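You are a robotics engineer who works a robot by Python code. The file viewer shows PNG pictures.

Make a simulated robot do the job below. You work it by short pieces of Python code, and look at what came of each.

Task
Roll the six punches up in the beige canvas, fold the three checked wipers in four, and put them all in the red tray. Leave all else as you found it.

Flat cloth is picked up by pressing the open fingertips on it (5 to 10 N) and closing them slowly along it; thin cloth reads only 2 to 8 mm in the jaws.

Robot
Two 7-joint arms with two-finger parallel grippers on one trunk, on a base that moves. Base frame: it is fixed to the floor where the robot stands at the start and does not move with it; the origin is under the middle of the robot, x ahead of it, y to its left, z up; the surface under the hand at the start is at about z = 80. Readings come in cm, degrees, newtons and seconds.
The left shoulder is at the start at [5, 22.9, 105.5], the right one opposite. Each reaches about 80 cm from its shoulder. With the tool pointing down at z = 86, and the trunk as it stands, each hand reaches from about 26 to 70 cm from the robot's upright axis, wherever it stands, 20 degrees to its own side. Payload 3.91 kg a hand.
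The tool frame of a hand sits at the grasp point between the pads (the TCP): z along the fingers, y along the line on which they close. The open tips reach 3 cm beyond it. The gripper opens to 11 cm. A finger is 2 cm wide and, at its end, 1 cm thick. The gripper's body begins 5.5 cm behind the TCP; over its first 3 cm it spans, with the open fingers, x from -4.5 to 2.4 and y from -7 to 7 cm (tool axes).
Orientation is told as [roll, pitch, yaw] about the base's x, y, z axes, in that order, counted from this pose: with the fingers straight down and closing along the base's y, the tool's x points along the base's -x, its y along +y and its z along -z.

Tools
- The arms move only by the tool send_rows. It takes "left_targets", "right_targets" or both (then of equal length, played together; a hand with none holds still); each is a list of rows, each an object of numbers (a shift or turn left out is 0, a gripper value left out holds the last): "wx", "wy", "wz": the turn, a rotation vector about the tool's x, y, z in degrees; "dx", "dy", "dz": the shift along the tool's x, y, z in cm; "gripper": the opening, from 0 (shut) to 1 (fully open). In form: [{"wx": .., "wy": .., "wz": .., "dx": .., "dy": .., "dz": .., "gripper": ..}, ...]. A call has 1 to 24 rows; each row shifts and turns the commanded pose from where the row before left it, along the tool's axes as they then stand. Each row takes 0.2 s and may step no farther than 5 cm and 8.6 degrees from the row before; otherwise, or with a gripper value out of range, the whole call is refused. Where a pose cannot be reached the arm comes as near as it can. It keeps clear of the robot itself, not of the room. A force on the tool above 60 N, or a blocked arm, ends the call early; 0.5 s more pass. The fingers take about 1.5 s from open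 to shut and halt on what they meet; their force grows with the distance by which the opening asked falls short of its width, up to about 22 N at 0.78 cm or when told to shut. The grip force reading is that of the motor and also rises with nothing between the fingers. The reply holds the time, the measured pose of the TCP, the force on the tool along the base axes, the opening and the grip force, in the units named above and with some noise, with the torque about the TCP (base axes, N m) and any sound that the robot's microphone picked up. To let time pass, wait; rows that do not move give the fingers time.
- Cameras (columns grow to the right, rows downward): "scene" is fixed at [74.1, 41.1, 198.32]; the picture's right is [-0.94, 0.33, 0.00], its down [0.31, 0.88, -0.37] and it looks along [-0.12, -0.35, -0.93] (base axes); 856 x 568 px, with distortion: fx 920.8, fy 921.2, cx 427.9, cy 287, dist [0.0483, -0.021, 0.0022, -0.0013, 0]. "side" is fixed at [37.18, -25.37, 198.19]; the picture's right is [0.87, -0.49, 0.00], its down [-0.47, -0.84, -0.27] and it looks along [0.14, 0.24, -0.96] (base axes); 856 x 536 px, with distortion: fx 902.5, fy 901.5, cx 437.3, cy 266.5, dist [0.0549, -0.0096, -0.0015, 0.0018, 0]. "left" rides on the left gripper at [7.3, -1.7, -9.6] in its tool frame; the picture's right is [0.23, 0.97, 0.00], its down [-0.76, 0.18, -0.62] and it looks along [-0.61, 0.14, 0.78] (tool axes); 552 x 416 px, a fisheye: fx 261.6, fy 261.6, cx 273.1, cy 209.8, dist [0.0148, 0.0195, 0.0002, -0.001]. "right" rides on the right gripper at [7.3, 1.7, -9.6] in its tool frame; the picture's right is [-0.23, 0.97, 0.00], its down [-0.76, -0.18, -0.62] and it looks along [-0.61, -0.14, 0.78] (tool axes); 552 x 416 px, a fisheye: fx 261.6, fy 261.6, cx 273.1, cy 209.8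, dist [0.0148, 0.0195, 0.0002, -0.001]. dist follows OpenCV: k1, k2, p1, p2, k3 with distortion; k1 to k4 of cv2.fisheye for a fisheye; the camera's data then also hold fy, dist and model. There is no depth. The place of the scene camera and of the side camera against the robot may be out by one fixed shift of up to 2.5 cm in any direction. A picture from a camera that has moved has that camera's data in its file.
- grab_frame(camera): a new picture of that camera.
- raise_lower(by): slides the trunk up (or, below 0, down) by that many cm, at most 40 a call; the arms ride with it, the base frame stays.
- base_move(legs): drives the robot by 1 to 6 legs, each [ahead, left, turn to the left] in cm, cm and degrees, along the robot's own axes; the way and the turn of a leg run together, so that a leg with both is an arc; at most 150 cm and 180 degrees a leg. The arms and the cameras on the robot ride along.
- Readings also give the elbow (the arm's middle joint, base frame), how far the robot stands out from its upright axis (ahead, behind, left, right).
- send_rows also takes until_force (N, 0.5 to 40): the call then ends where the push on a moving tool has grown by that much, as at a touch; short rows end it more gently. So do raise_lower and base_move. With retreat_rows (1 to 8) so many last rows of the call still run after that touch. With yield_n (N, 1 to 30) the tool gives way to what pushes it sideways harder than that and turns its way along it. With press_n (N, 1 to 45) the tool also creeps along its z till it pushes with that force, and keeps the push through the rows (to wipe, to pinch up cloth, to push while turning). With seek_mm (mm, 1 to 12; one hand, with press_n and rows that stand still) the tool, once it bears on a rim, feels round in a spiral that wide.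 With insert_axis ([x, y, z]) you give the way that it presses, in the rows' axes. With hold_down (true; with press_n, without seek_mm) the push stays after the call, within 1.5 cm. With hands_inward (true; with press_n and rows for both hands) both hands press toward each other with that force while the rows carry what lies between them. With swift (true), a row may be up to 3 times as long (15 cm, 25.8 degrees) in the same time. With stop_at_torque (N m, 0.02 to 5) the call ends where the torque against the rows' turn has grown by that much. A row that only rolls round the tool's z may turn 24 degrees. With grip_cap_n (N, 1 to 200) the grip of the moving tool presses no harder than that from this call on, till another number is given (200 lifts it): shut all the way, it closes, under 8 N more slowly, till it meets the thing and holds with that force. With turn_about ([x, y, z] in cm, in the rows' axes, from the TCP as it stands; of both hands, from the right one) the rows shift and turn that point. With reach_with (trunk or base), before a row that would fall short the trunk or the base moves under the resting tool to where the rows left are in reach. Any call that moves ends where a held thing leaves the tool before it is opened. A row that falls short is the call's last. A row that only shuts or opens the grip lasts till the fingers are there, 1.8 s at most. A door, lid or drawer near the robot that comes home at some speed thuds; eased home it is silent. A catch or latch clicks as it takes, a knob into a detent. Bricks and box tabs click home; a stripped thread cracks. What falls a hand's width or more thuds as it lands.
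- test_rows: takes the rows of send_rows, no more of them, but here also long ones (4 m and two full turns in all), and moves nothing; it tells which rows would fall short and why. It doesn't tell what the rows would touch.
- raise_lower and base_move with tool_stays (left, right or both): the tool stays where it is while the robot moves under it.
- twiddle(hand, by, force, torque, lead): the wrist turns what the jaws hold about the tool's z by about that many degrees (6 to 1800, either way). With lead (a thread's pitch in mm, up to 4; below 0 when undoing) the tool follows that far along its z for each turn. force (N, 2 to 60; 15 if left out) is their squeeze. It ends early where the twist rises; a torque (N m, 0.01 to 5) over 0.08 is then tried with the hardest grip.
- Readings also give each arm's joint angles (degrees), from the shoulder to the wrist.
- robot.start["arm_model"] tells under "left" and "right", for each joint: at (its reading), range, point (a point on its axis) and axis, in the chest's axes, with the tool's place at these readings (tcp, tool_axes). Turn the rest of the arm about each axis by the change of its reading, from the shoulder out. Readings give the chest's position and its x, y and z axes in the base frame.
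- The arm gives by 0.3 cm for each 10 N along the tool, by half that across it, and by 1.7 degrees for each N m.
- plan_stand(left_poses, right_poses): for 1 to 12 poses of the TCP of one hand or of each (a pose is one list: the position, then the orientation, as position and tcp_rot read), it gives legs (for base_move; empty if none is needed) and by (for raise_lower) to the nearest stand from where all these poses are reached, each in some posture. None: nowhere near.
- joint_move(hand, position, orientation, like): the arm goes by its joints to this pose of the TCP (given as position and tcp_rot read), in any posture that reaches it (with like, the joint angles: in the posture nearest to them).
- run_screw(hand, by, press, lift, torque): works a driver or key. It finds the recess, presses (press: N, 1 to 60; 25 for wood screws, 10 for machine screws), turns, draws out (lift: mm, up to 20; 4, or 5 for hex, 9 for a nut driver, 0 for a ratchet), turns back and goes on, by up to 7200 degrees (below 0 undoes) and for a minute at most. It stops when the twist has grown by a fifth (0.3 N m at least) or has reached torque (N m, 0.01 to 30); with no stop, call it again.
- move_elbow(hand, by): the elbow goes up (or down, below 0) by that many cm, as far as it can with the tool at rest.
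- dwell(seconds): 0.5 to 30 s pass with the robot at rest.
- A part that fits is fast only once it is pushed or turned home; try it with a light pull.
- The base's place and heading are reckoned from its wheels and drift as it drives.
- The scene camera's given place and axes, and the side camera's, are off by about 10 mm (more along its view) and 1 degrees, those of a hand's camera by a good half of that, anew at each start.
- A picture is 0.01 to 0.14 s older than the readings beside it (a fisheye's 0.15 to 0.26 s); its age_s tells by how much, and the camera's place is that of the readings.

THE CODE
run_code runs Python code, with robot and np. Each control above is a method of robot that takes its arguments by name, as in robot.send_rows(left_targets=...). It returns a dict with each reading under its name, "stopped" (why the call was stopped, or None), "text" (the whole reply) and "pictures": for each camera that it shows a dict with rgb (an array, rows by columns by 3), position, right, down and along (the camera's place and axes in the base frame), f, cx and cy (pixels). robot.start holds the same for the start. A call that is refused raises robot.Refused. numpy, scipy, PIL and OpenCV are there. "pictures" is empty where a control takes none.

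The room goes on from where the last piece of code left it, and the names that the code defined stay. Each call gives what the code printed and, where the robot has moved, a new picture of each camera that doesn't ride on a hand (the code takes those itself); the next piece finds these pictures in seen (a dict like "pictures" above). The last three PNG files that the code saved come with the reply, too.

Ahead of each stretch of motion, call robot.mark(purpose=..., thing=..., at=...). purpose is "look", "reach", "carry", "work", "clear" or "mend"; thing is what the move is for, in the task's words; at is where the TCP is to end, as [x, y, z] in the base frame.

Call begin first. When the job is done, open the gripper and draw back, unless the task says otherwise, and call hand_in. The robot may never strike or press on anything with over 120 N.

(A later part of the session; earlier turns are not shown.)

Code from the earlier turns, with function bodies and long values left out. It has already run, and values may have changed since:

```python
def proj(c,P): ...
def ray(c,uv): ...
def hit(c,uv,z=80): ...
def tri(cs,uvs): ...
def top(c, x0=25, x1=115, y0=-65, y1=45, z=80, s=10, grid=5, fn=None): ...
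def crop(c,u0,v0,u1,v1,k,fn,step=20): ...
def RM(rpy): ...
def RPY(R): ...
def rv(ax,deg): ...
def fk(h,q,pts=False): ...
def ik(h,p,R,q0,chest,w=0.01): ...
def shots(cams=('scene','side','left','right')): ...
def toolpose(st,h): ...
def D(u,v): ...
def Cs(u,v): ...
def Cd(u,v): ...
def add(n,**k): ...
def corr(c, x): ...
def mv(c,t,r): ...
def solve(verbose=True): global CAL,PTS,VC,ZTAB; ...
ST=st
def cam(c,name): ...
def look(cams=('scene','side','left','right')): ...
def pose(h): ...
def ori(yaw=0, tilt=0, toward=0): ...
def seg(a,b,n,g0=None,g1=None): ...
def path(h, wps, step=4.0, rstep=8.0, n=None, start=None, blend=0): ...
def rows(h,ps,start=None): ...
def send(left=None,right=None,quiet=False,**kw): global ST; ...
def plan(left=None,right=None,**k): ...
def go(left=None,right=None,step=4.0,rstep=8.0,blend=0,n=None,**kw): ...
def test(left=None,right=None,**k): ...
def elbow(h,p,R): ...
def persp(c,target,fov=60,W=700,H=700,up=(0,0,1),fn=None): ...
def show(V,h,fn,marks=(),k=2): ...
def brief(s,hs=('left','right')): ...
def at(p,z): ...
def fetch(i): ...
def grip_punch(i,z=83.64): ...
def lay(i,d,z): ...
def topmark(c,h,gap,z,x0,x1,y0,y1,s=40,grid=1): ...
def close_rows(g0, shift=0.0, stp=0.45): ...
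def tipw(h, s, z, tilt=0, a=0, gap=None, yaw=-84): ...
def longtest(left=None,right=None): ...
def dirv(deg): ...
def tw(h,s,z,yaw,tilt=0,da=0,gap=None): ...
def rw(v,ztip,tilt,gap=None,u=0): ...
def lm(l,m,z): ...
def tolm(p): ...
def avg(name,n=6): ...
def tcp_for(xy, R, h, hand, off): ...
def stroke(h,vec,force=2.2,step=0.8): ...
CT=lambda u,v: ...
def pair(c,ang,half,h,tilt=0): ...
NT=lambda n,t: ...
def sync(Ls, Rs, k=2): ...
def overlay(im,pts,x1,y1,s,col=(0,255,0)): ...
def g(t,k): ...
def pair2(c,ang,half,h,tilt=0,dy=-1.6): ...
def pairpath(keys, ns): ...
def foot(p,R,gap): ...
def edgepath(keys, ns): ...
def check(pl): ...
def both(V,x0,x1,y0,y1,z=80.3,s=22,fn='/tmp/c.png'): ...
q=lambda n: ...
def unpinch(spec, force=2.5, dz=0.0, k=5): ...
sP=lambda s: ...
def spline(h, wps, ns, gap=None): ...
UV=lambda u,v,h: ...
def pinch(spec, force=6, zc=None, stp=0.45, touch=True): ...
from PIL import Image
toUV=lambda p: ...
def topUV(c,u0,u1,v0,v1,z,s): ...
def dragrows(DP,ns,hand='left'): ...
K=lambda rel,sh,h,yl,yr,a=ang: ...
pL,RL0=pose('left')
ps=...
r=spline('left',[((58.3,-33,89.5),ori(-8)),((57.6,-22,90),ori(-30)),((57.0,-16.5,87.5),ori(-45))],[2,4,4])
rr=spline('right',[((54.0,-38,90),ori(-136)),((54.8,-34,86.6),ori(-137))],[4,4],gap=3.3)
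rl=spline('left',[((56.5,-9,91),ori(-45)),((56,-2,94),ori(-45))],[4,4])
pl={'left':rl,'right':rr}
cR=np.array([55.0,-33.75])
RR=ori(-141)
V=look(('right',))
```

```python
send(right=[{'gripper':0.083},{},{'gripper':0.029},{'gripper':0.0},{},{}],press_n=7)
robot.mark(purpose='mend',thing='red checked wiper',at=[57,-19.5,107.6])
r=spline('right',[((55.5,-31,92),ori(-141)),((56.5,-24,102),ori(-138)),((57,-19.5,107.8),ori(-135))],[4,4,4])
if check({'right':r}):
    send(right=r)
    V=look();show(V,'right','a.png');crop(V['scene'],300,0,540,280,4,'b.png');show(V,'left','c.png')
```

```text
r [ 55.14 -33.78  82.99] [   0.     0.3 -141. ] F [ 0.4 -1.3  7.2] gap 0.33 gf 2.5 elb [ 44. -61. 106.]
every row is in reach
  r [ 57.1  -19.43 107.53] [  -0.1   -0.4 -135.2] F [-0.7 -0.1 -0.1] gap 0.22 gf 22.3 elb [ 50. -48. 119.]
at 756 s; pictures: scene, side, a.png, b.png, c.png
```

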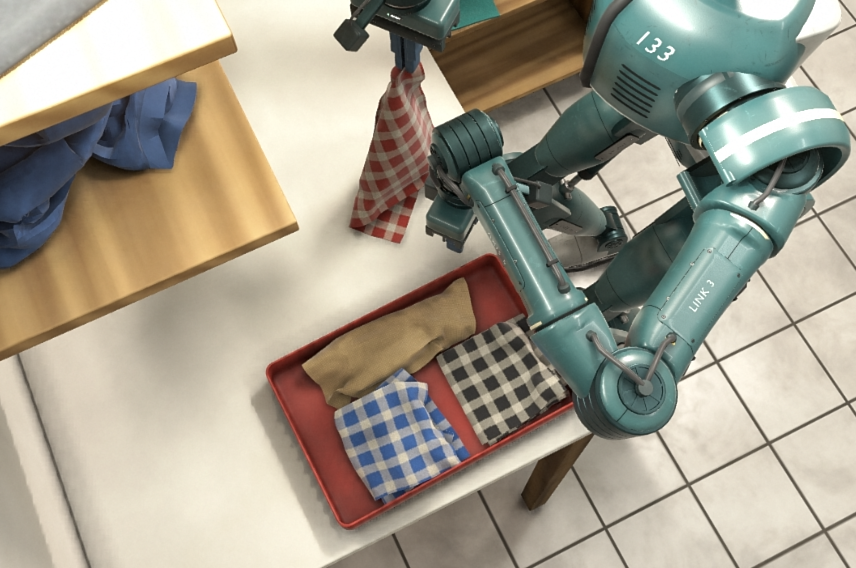

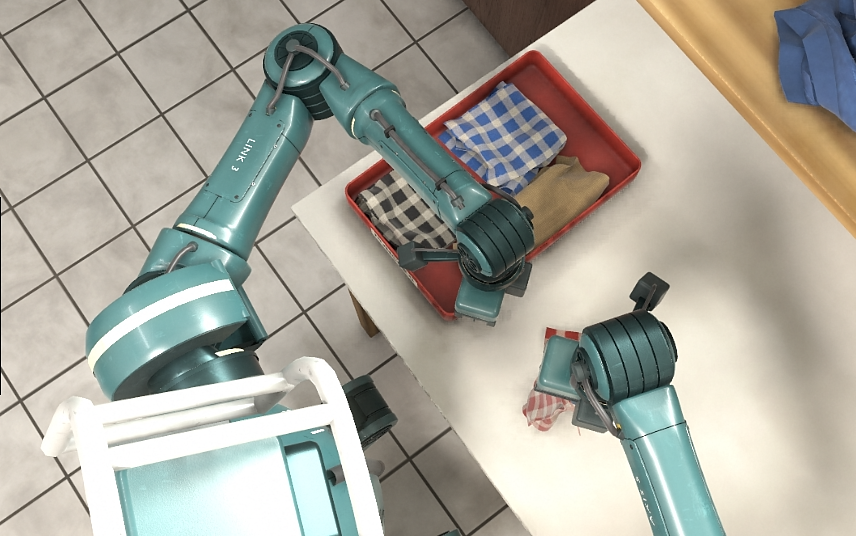

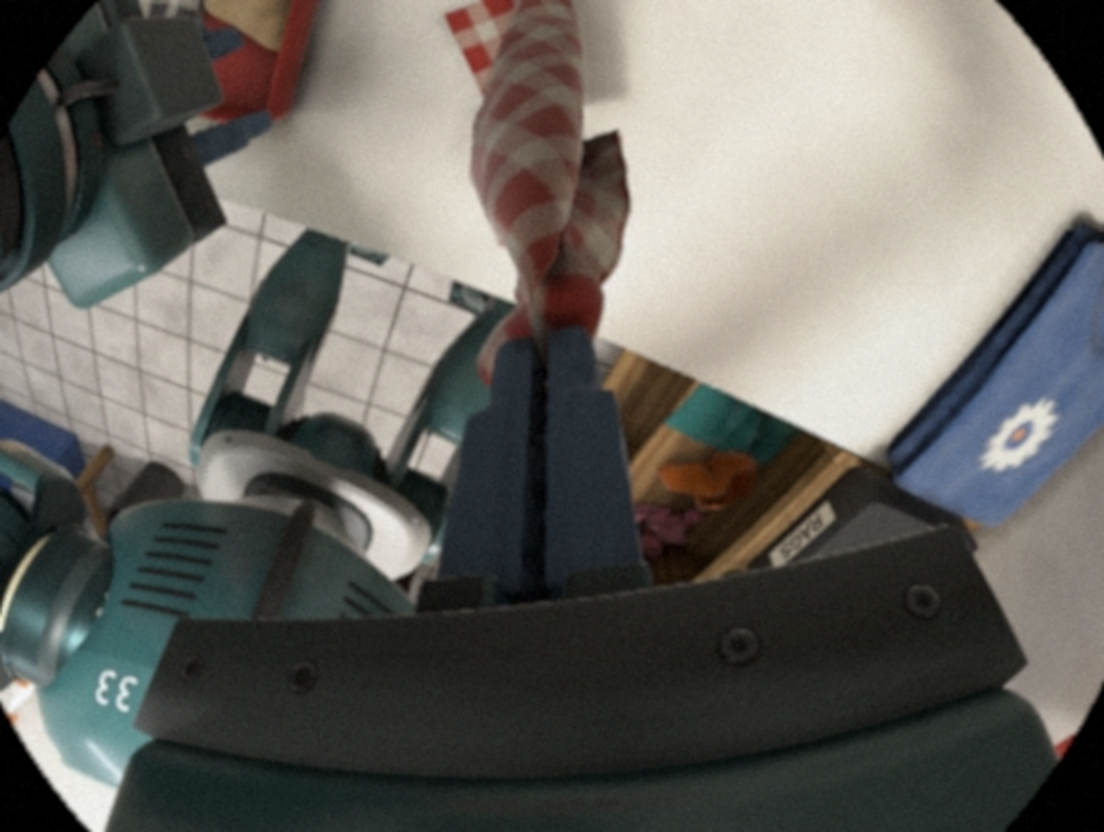

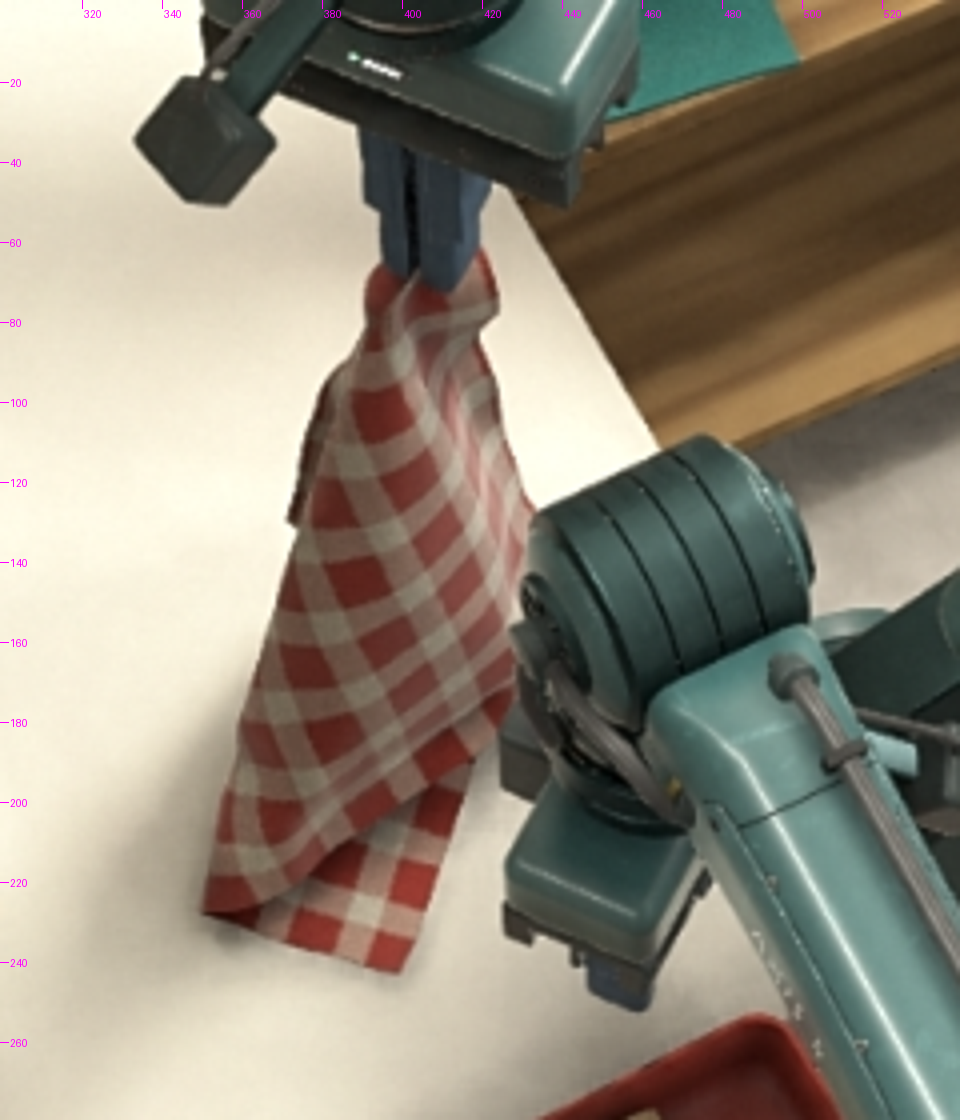

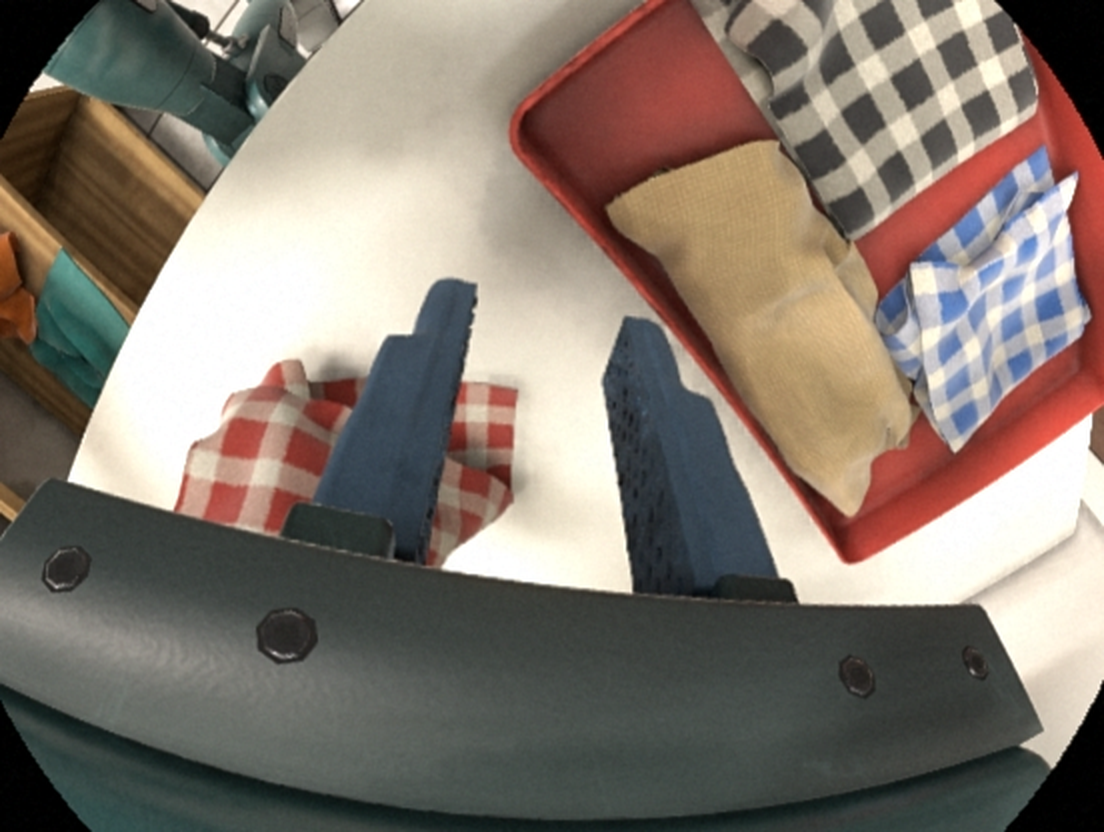

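```python
cs=avg('side',10);cl=avg('left',8);cr=avg('right',8)
crop(cs,505,375,595,445,13,'a.png');crop(cl,70,165,200,275,9,'b.png');crop(cr,210,0,340,180,6,'c.png')
```

```text
at 756 s; pictures: a.png, b.png, c.png
```

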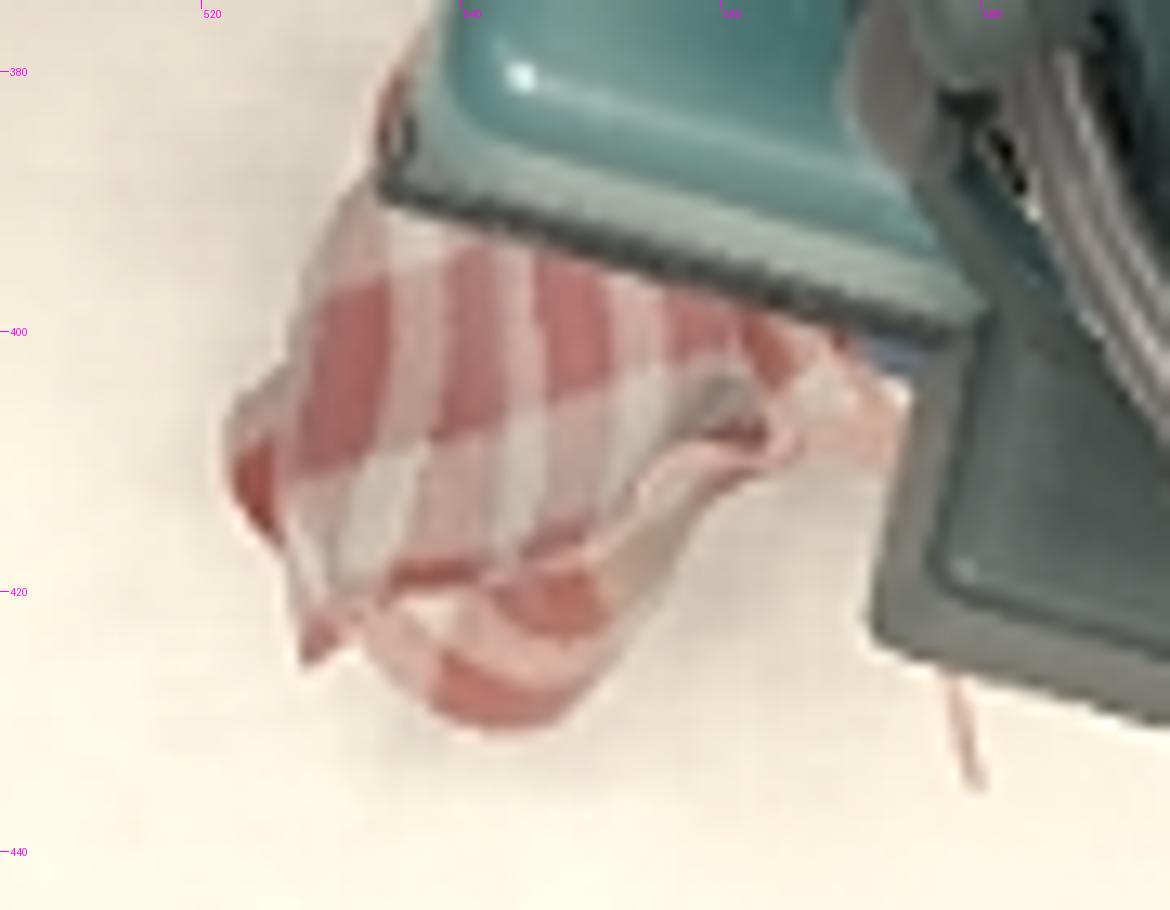

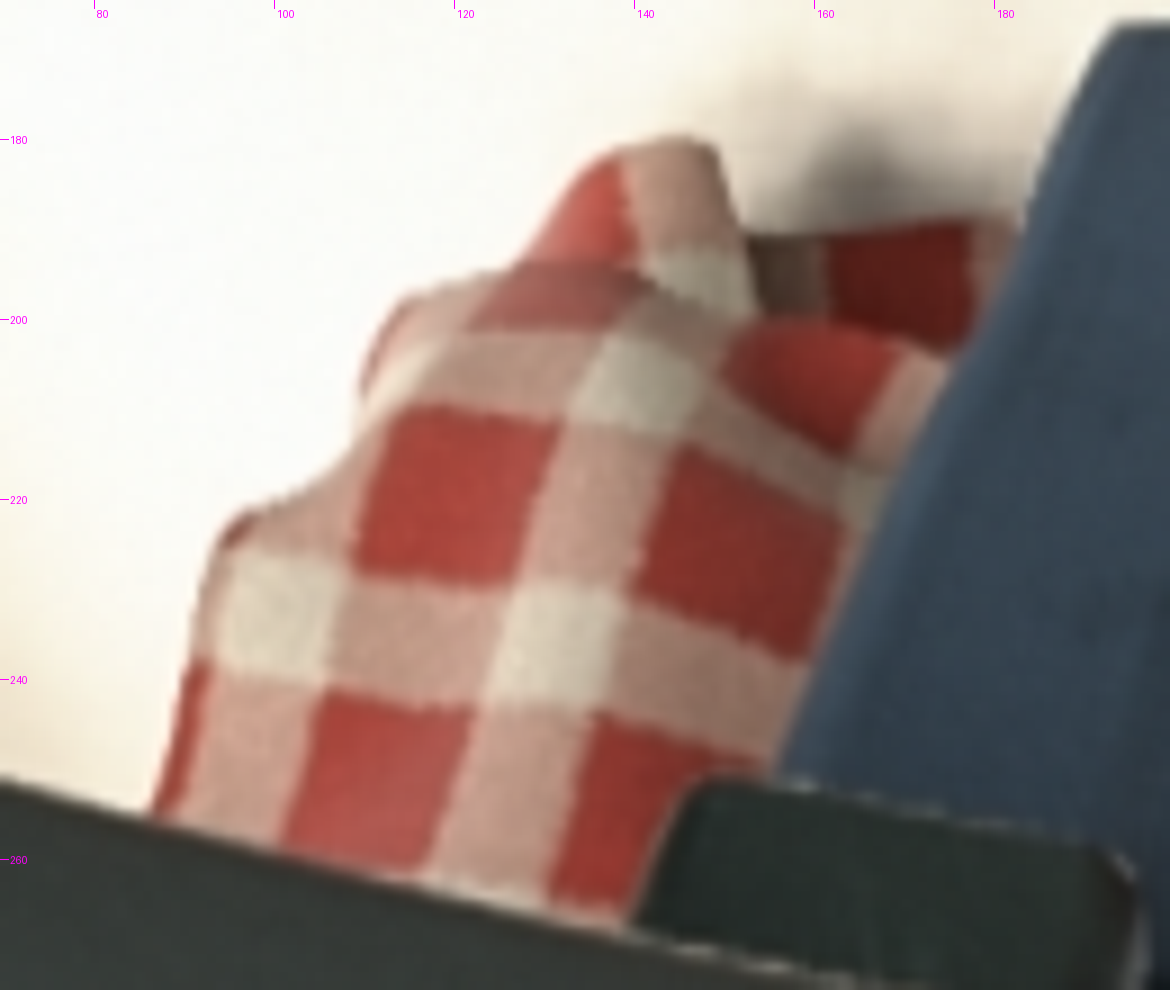

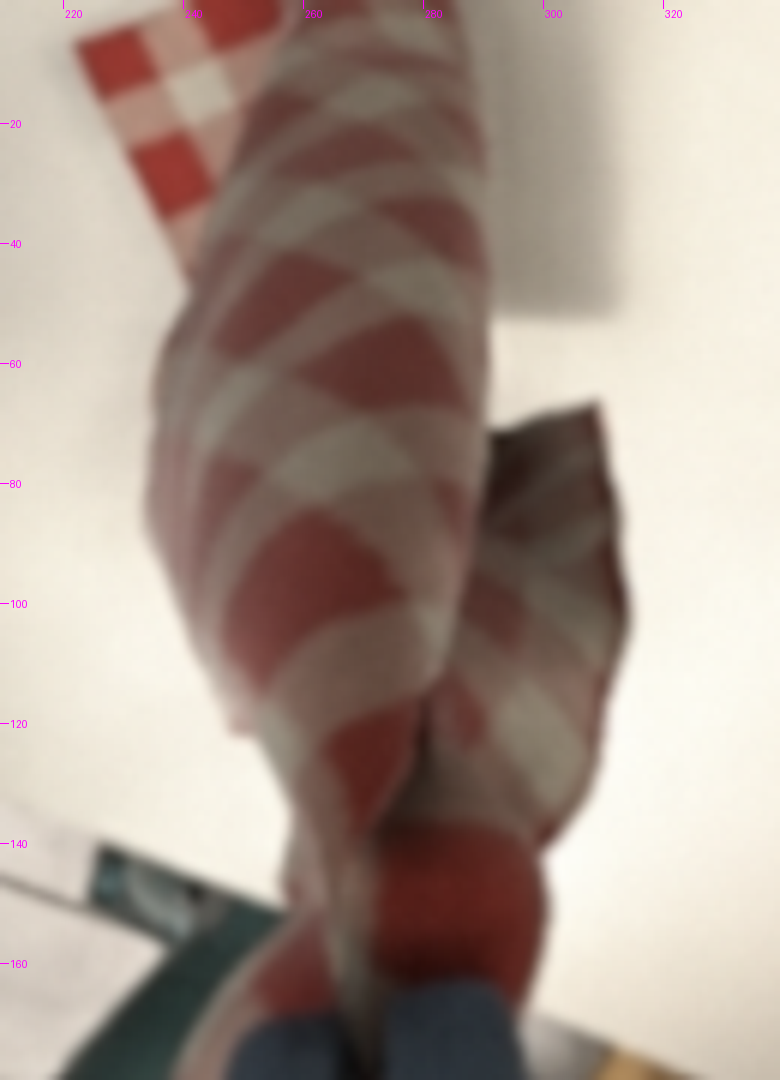

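```python
for nm,a,b in(('kink',(528,425),(95,224)),('k2',(523,412),(130,195)),('k3',(528,425),(110,205)),('k4',(528,425),(113,198)),('hump',(523,409),(145,181))):
    p,e=tri([cs,cl],[a,b]);print(nm,np.round(p,1),np.round(e,2))
p,e=tri([cs,cr],[(528,425),(249,122)]);print('tip side+right',np.round(p,1),np.round(e,2))
p,e=tri([cs,cr],[(579,435),(309,67)]);print('BR',np.round(p,1),np.round(e,2))
for uv in[(100,232),(131,237),(120,220),(139,206),(130,197)]:
    print(uv,[np.round(hit(cl,[uv],z)[0],1) for z in(83,86,89)])
```

```text
kink [ 53.3 -18.3  87.8] [0.42 0.42]
k2 [ 54.1 -16.5  84.1] [0.42 0.42]
k3 [ 53.5 -18.2  85.2] [0.29 0.29]
k4 [ 53.5 -18.2  84.3] [0.14 0.14]
hump [ 54.5 -16.   81.7] [0.31 0.31]
tip side+right [ 53.  -18.5  87.3] [0.16 0.16]
BR [ 60.7 -22.7  73.5] [0.74 0.74]
(100, 232) [array([ 55.7, -25.5,  83. ]), array([ 55. , -21.4,  86. ]), array([ 54.2, -17.2,  89. ])]
(131, 237) [array([ 58.5, -22.4,  83. ]), array([ 57.3, -18.7,  86. ]), array([ 56.1, -15. ,  89. ])]
(120, 220) [array([ 56.1, -21.4,  83. ]), array([ 55.3, -17.9,  86. ]), array([ 54.5, -14.3,  89. ])]
(139, 206) [array([ 56.2, -17.8,  83. ]), array([ 55.4, -14.8,  86. ]), array([ 54.5, -11.9,  89. ])]
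(130, 197) [array([ 54.9, -17.8,  83. ]), array([ 54.3, -14.8,  86. ]), array([ 53.6, -11.9,  89. ])]
at 756 s; pictures: none, as the robot has not moved
```

```python
p0=np.array([57.1,-19.4]);d=dirv(-50)[:2]
W=[(2,105.3,-132),(7,103.3,-122),(12,100,-112),(17,95,-102),(21,89.5,-95),(23,86,-92)]
robot.mark(purpose='mend',thing='red checked wiper',at=[71.9,-37,86])
rr=spline('right',[(at(p0+s*d,z),ori(y)) for s,z,y in W],[3,4,3,3,3,3])
rl=[{}]*8+spline('left',[((57.5,-13,92),ori(-22)),((59.5,-21,87.5),ori(-3))],[6,6])
pl={'left':rl,'right':rr+[{}]}
if check(pl):
    send(**pl)
    V=look();both(V,46,82,-42,2,80.3,19,'a.png');show(V,'left','b.png')
    Image.fromarray(top(V['left'],x0=50,x1=68,y0=-31,y1=-13,z=80.1,s=50,grid=2)).save('c.png')
```

```text
every row is in reach
  l [ 59.56 -20.99  87.48] [ 0.   0.1 -3. ] F [-0.4 -0.1  0.4] gap 3.37 gf 0.1 elb [ 55.   9. 104.]
  r [ 71.9  -36.98  85.95] [  0.1   0.1 -92.1] F [-0.4 -0.1  0.2] gap 0.22 gf 22.6 elb [ 49. -56. 106.]
at 760 s; pictures: scene, side, a.png, b.png, c.png
```

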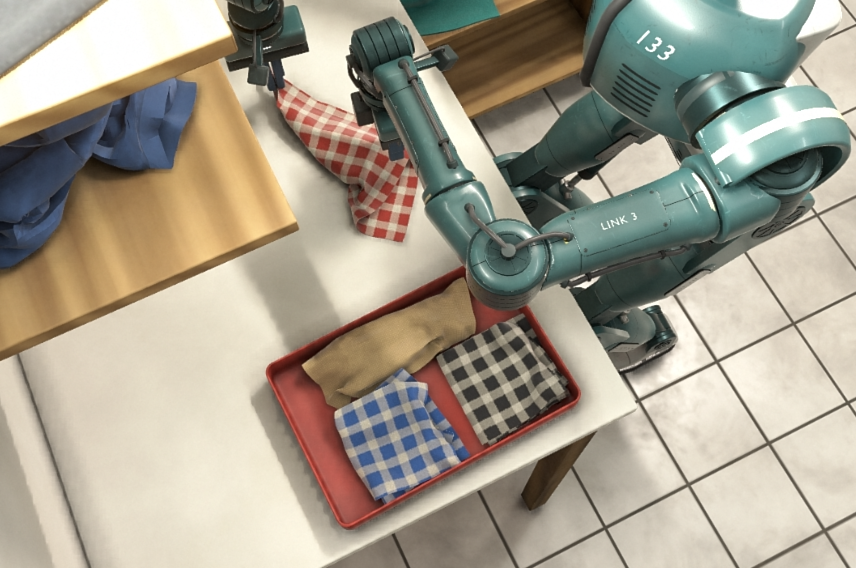

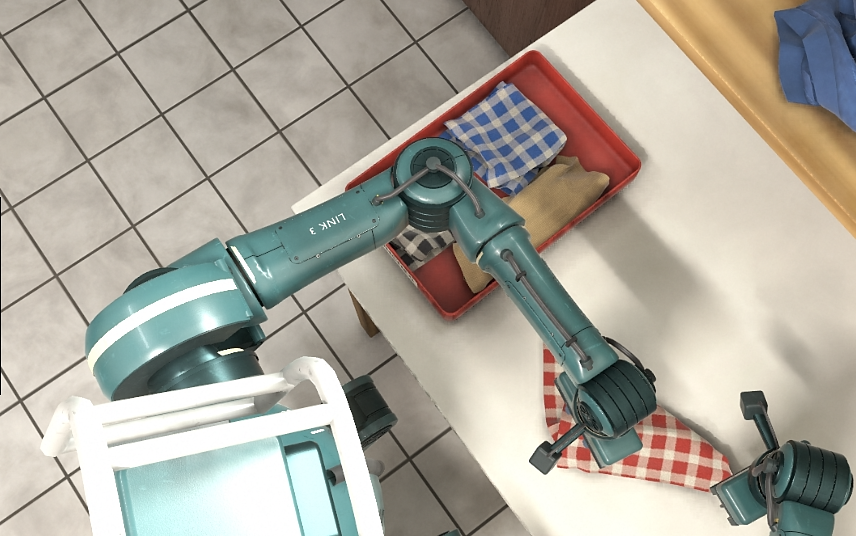

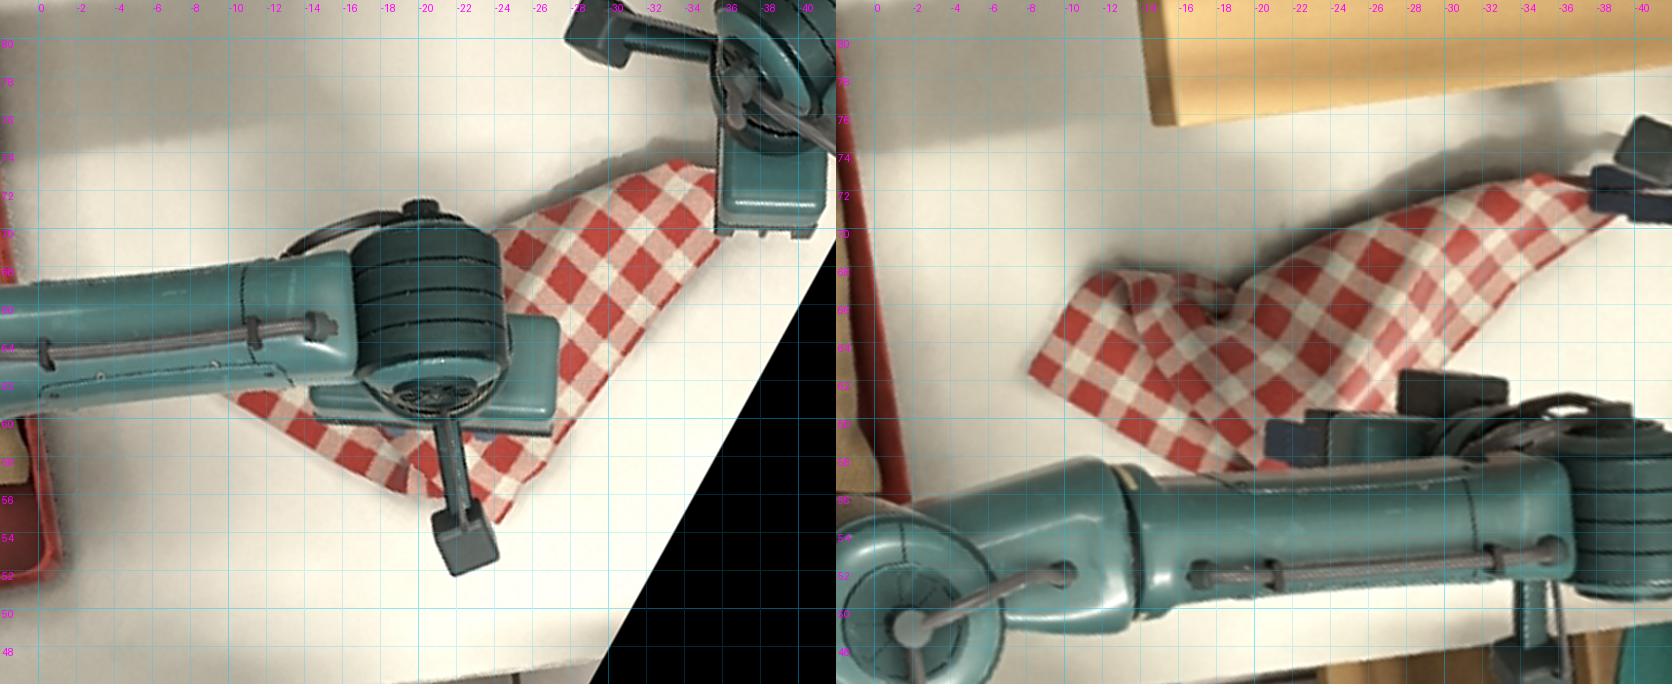

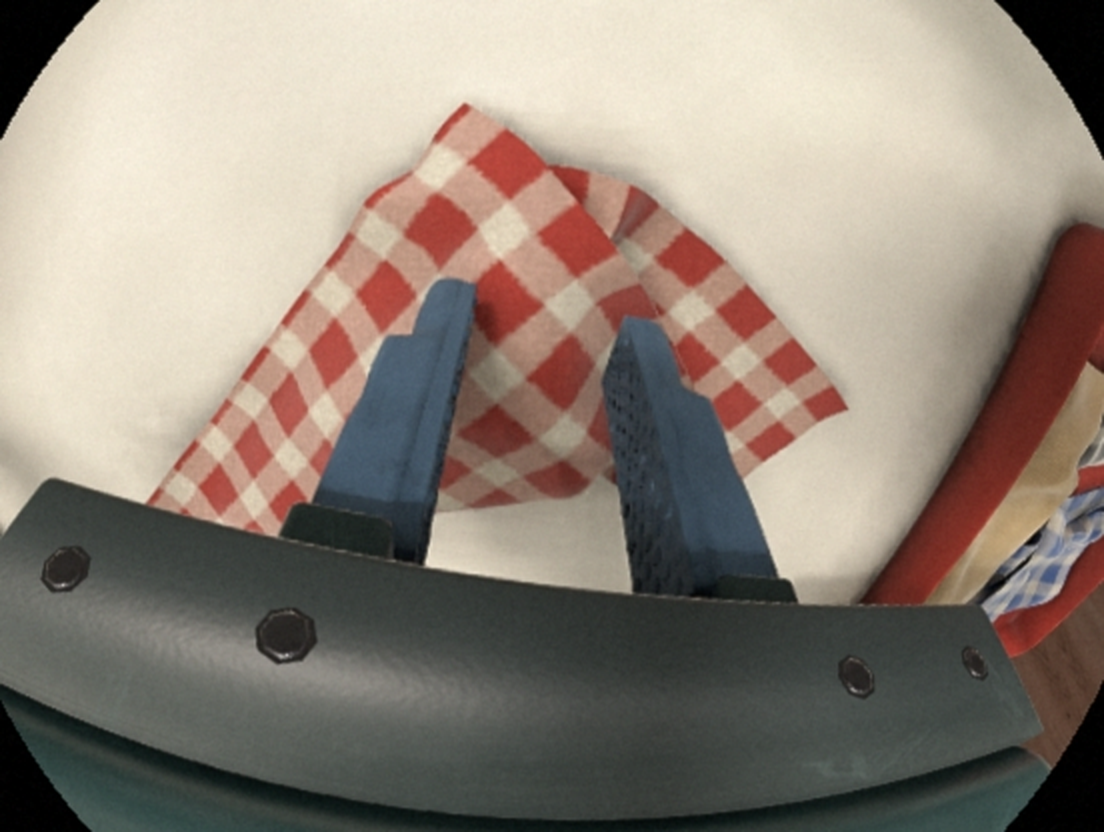

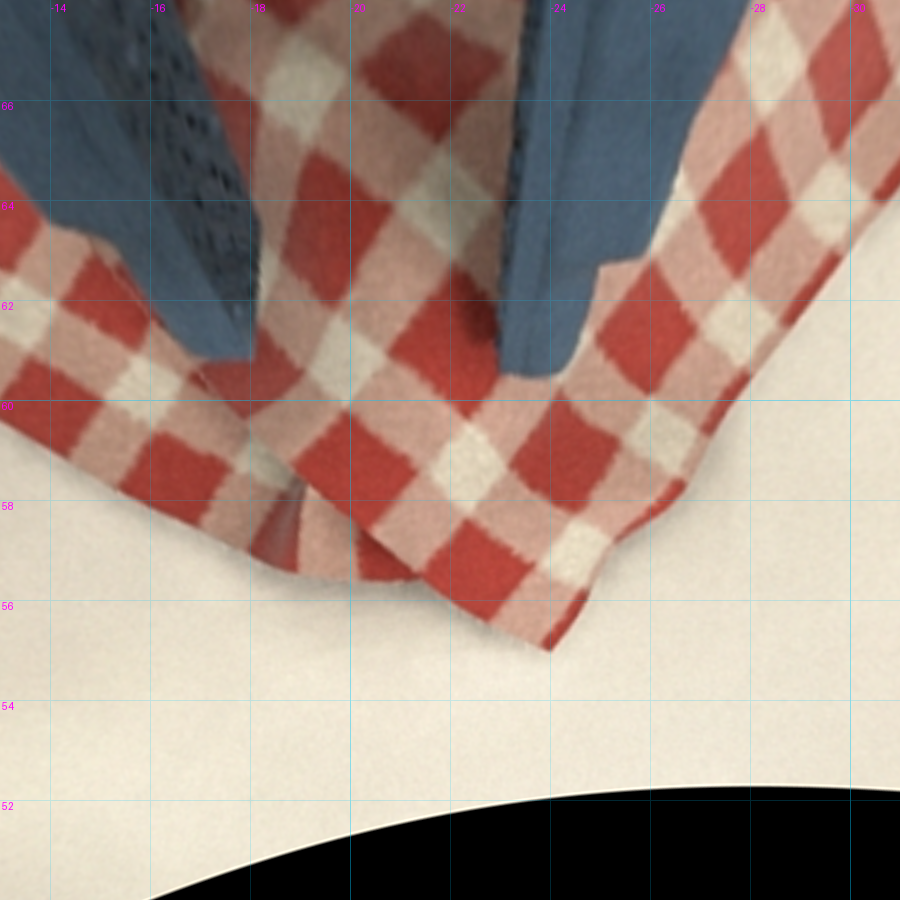

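```python
cL=np.array([58.05,-23.95]);RL=ori(-4)
robot.mark(purpose='reach',thing='red checked wiper, second corner',at=[58.05,-23.95,83.4])
go(left=[(at(cL,85.0),RL)],right=[((70.6,-35.8,85.6),None)],step=1.0,quiet=True)
V=look(('left',))
Image.fromarray(overlay(top(V['left'],x0=52,x1=66,y0=-31,y1=-17,z=80.3,s=55,grid=2),foot(at(cL,83),RL,3.37),66,-17,55)).save('c.png')
```

```text
at 762 s; pictures: scene, side, c.png
```

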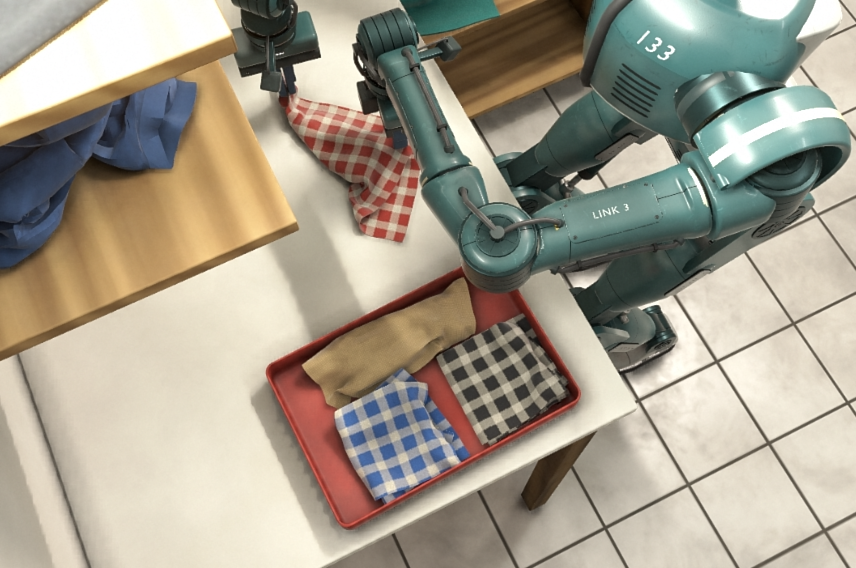

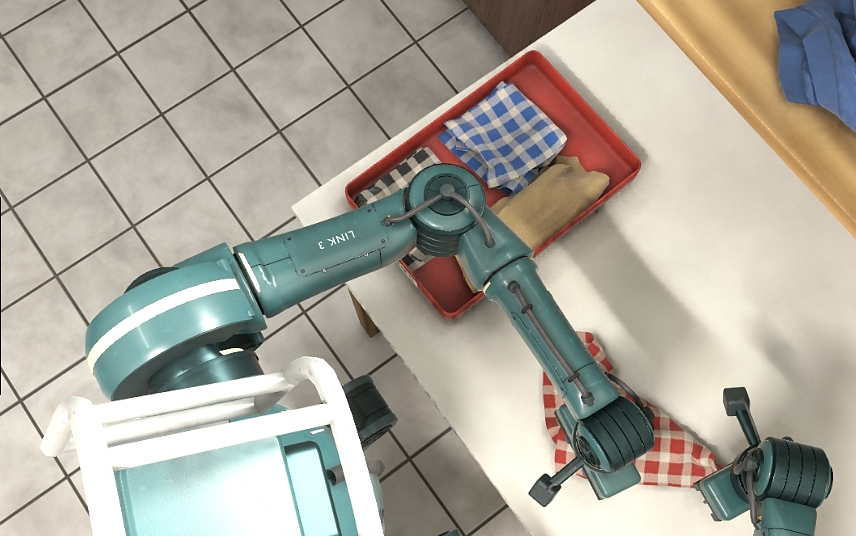

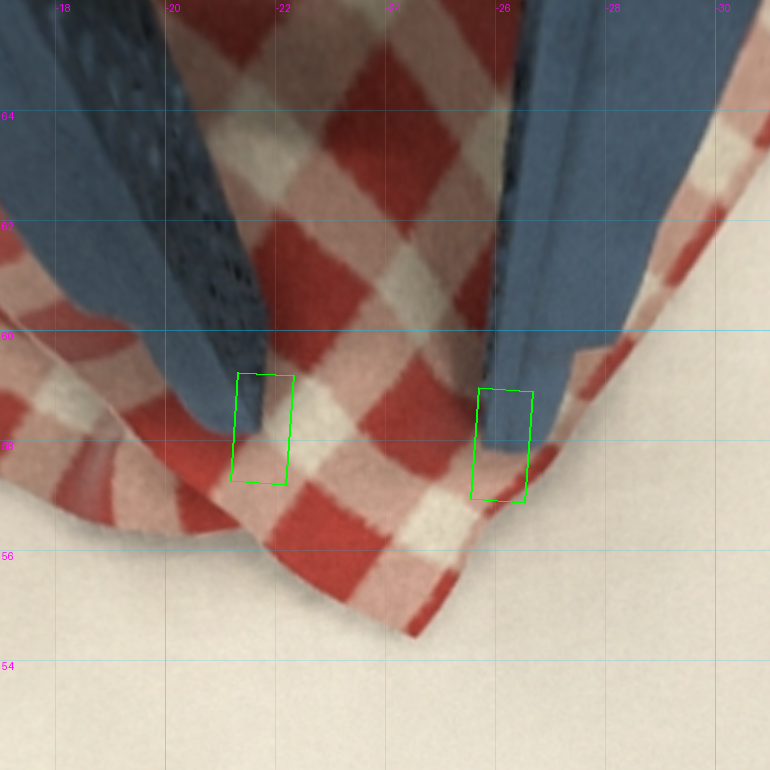

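```python
V=look()
both(V,44,84,-50,-6,z=80.3,s=22,fn='/tmp/c.png')
Image.fromarray(np.hstack([V['left']['rgb'],V['right']['rgb']])).resize((1656,624)).save('/tmp/h.png')
Image.fromarray(np.vstack([V['scene']['rgb'],V['side']['rgb']])).save('/tmp/s.png')
```

```text
at 762 s; pictures: c.png, h.png, s.png
```

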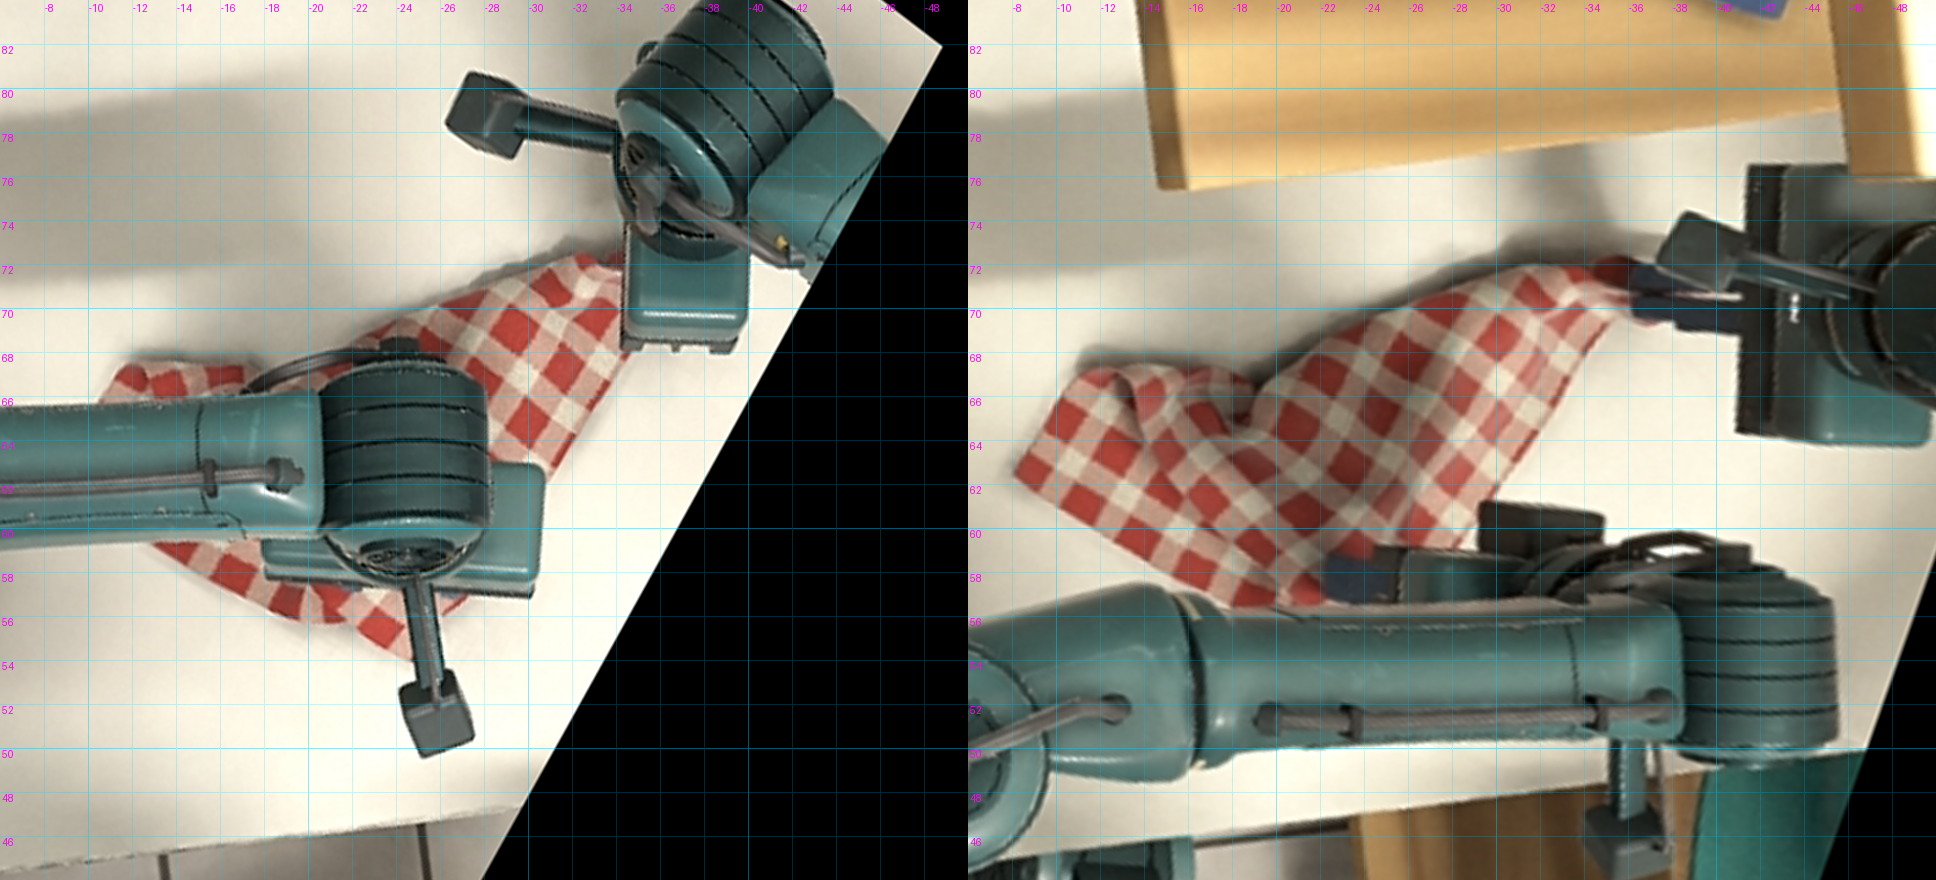

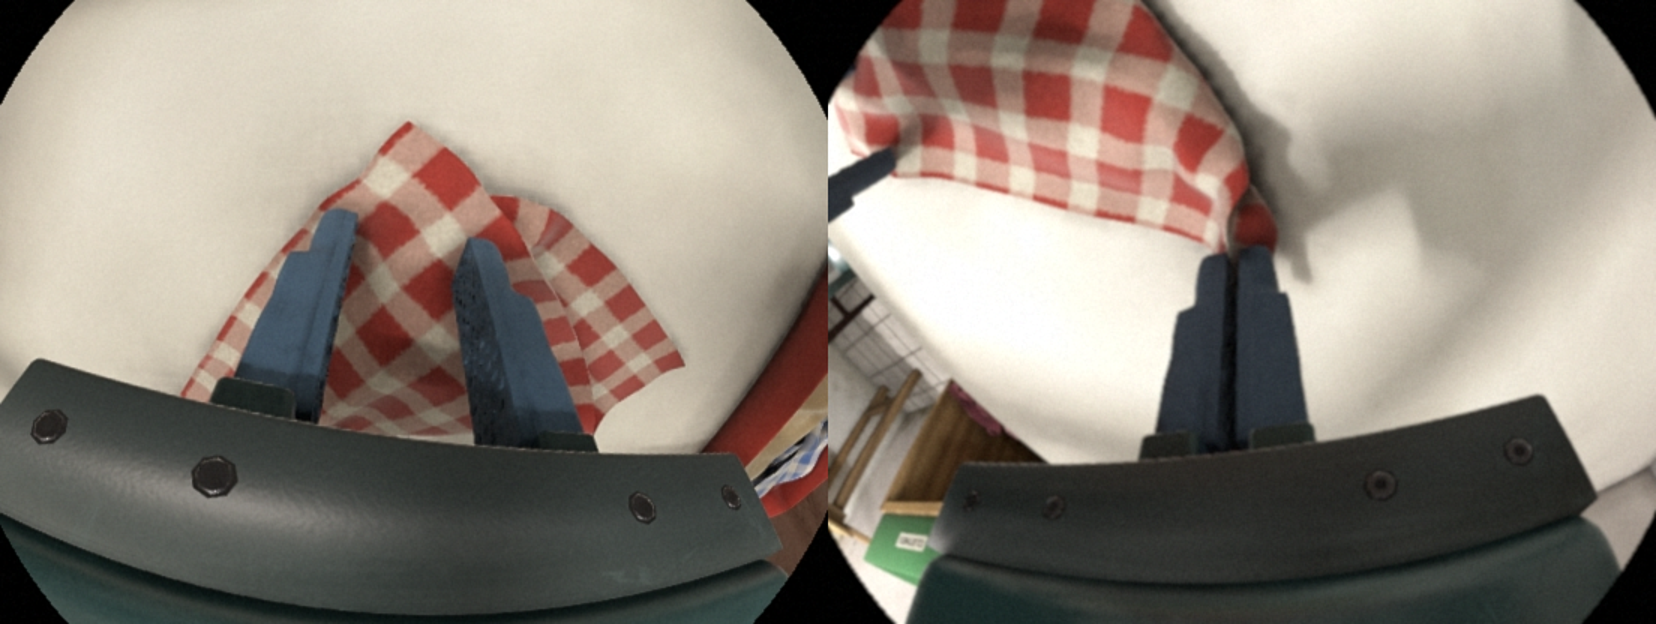

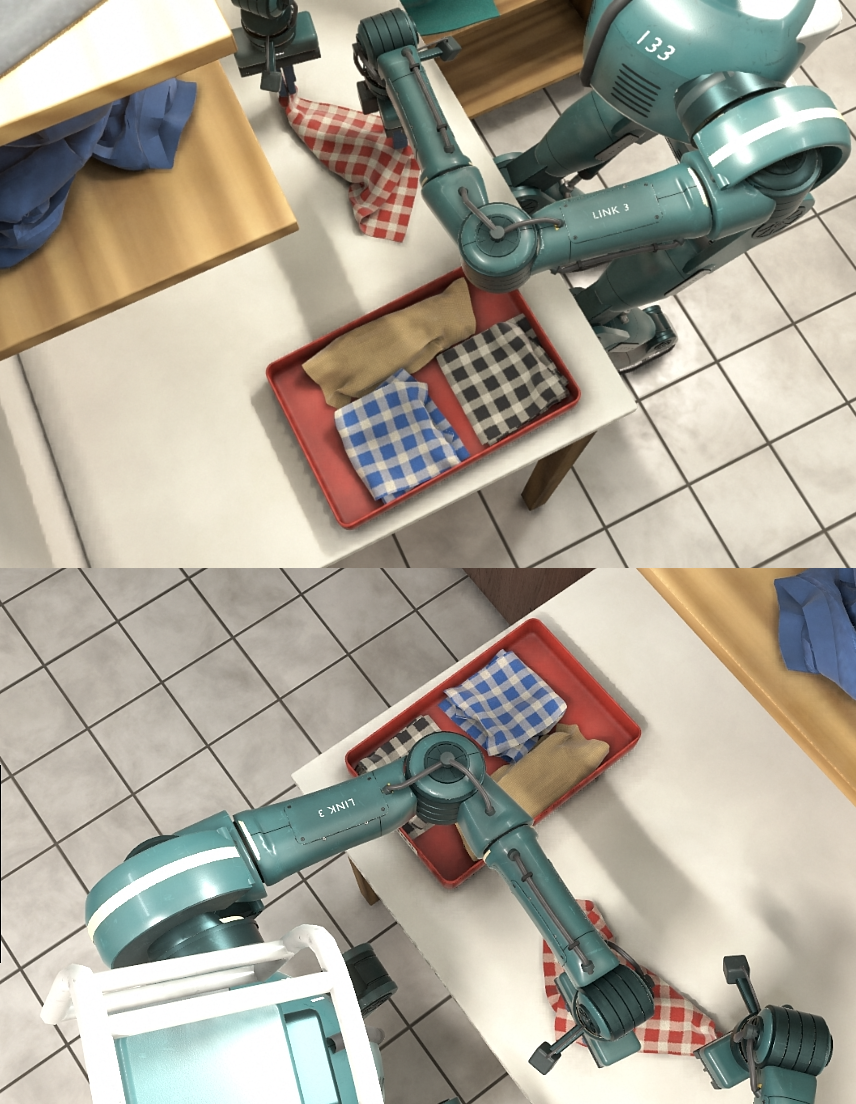

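```python
c=avg('left',5)
im=top(c,x0=50,x1=66,y0=-32,y1=-14,z=80.6,s=50,grid=2)
im=overlay(im,foot(at(cL,83.35),RL,3.37),66,-14,50)
Image.fromarray(im).save('/tmp/c.png')
```

```text
at 762 s; pictures: c.png
```

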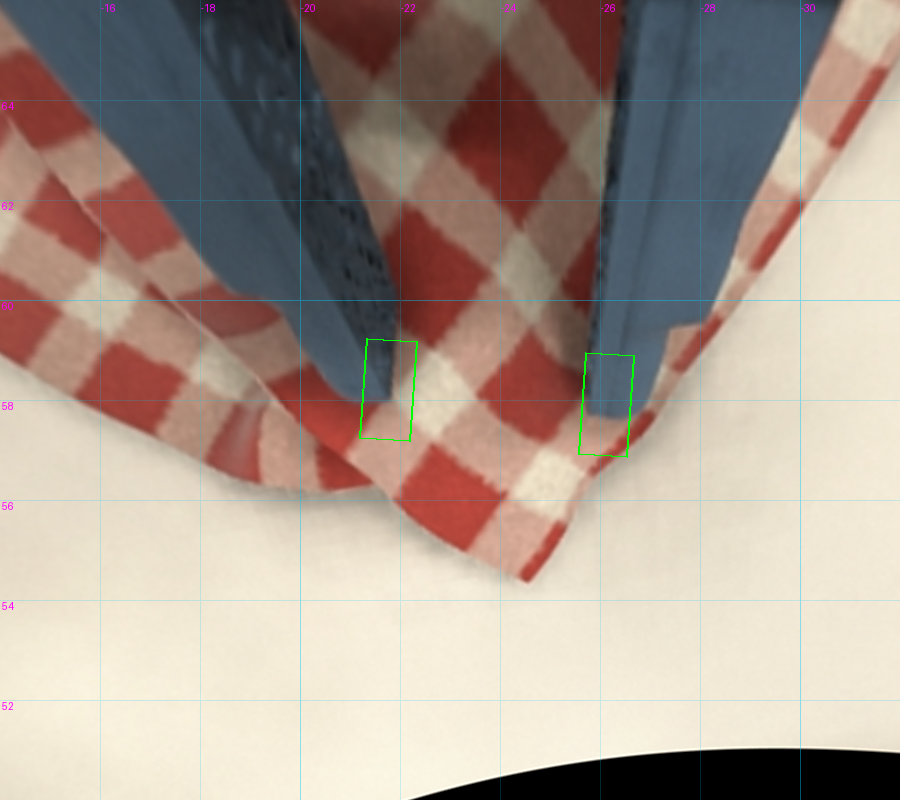

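```python
robot.mark(purpose='reach',thing='red checked wiper, second corner',at=[58.0,-24.0,83.4])
pinch({'left':(np.array([57.95,-23.95]),RL,3.37,(0,0,0))},force=7)
V=look()
Image.fromarray(np.hstack([V['left']['rgb'],V['right']['rgb']])).resize((1656,624)).save('/tmp/h.png')
```

```text
l [ 57.95 -23.92  83.5 ] [ 0.  -0.6 -4.2] F [-0.3  1.2  7.1] gap 0.0 gf 9.9 elb [ 55.   6. 102.]
at 771 s; pictures: scene, side, h.png
```

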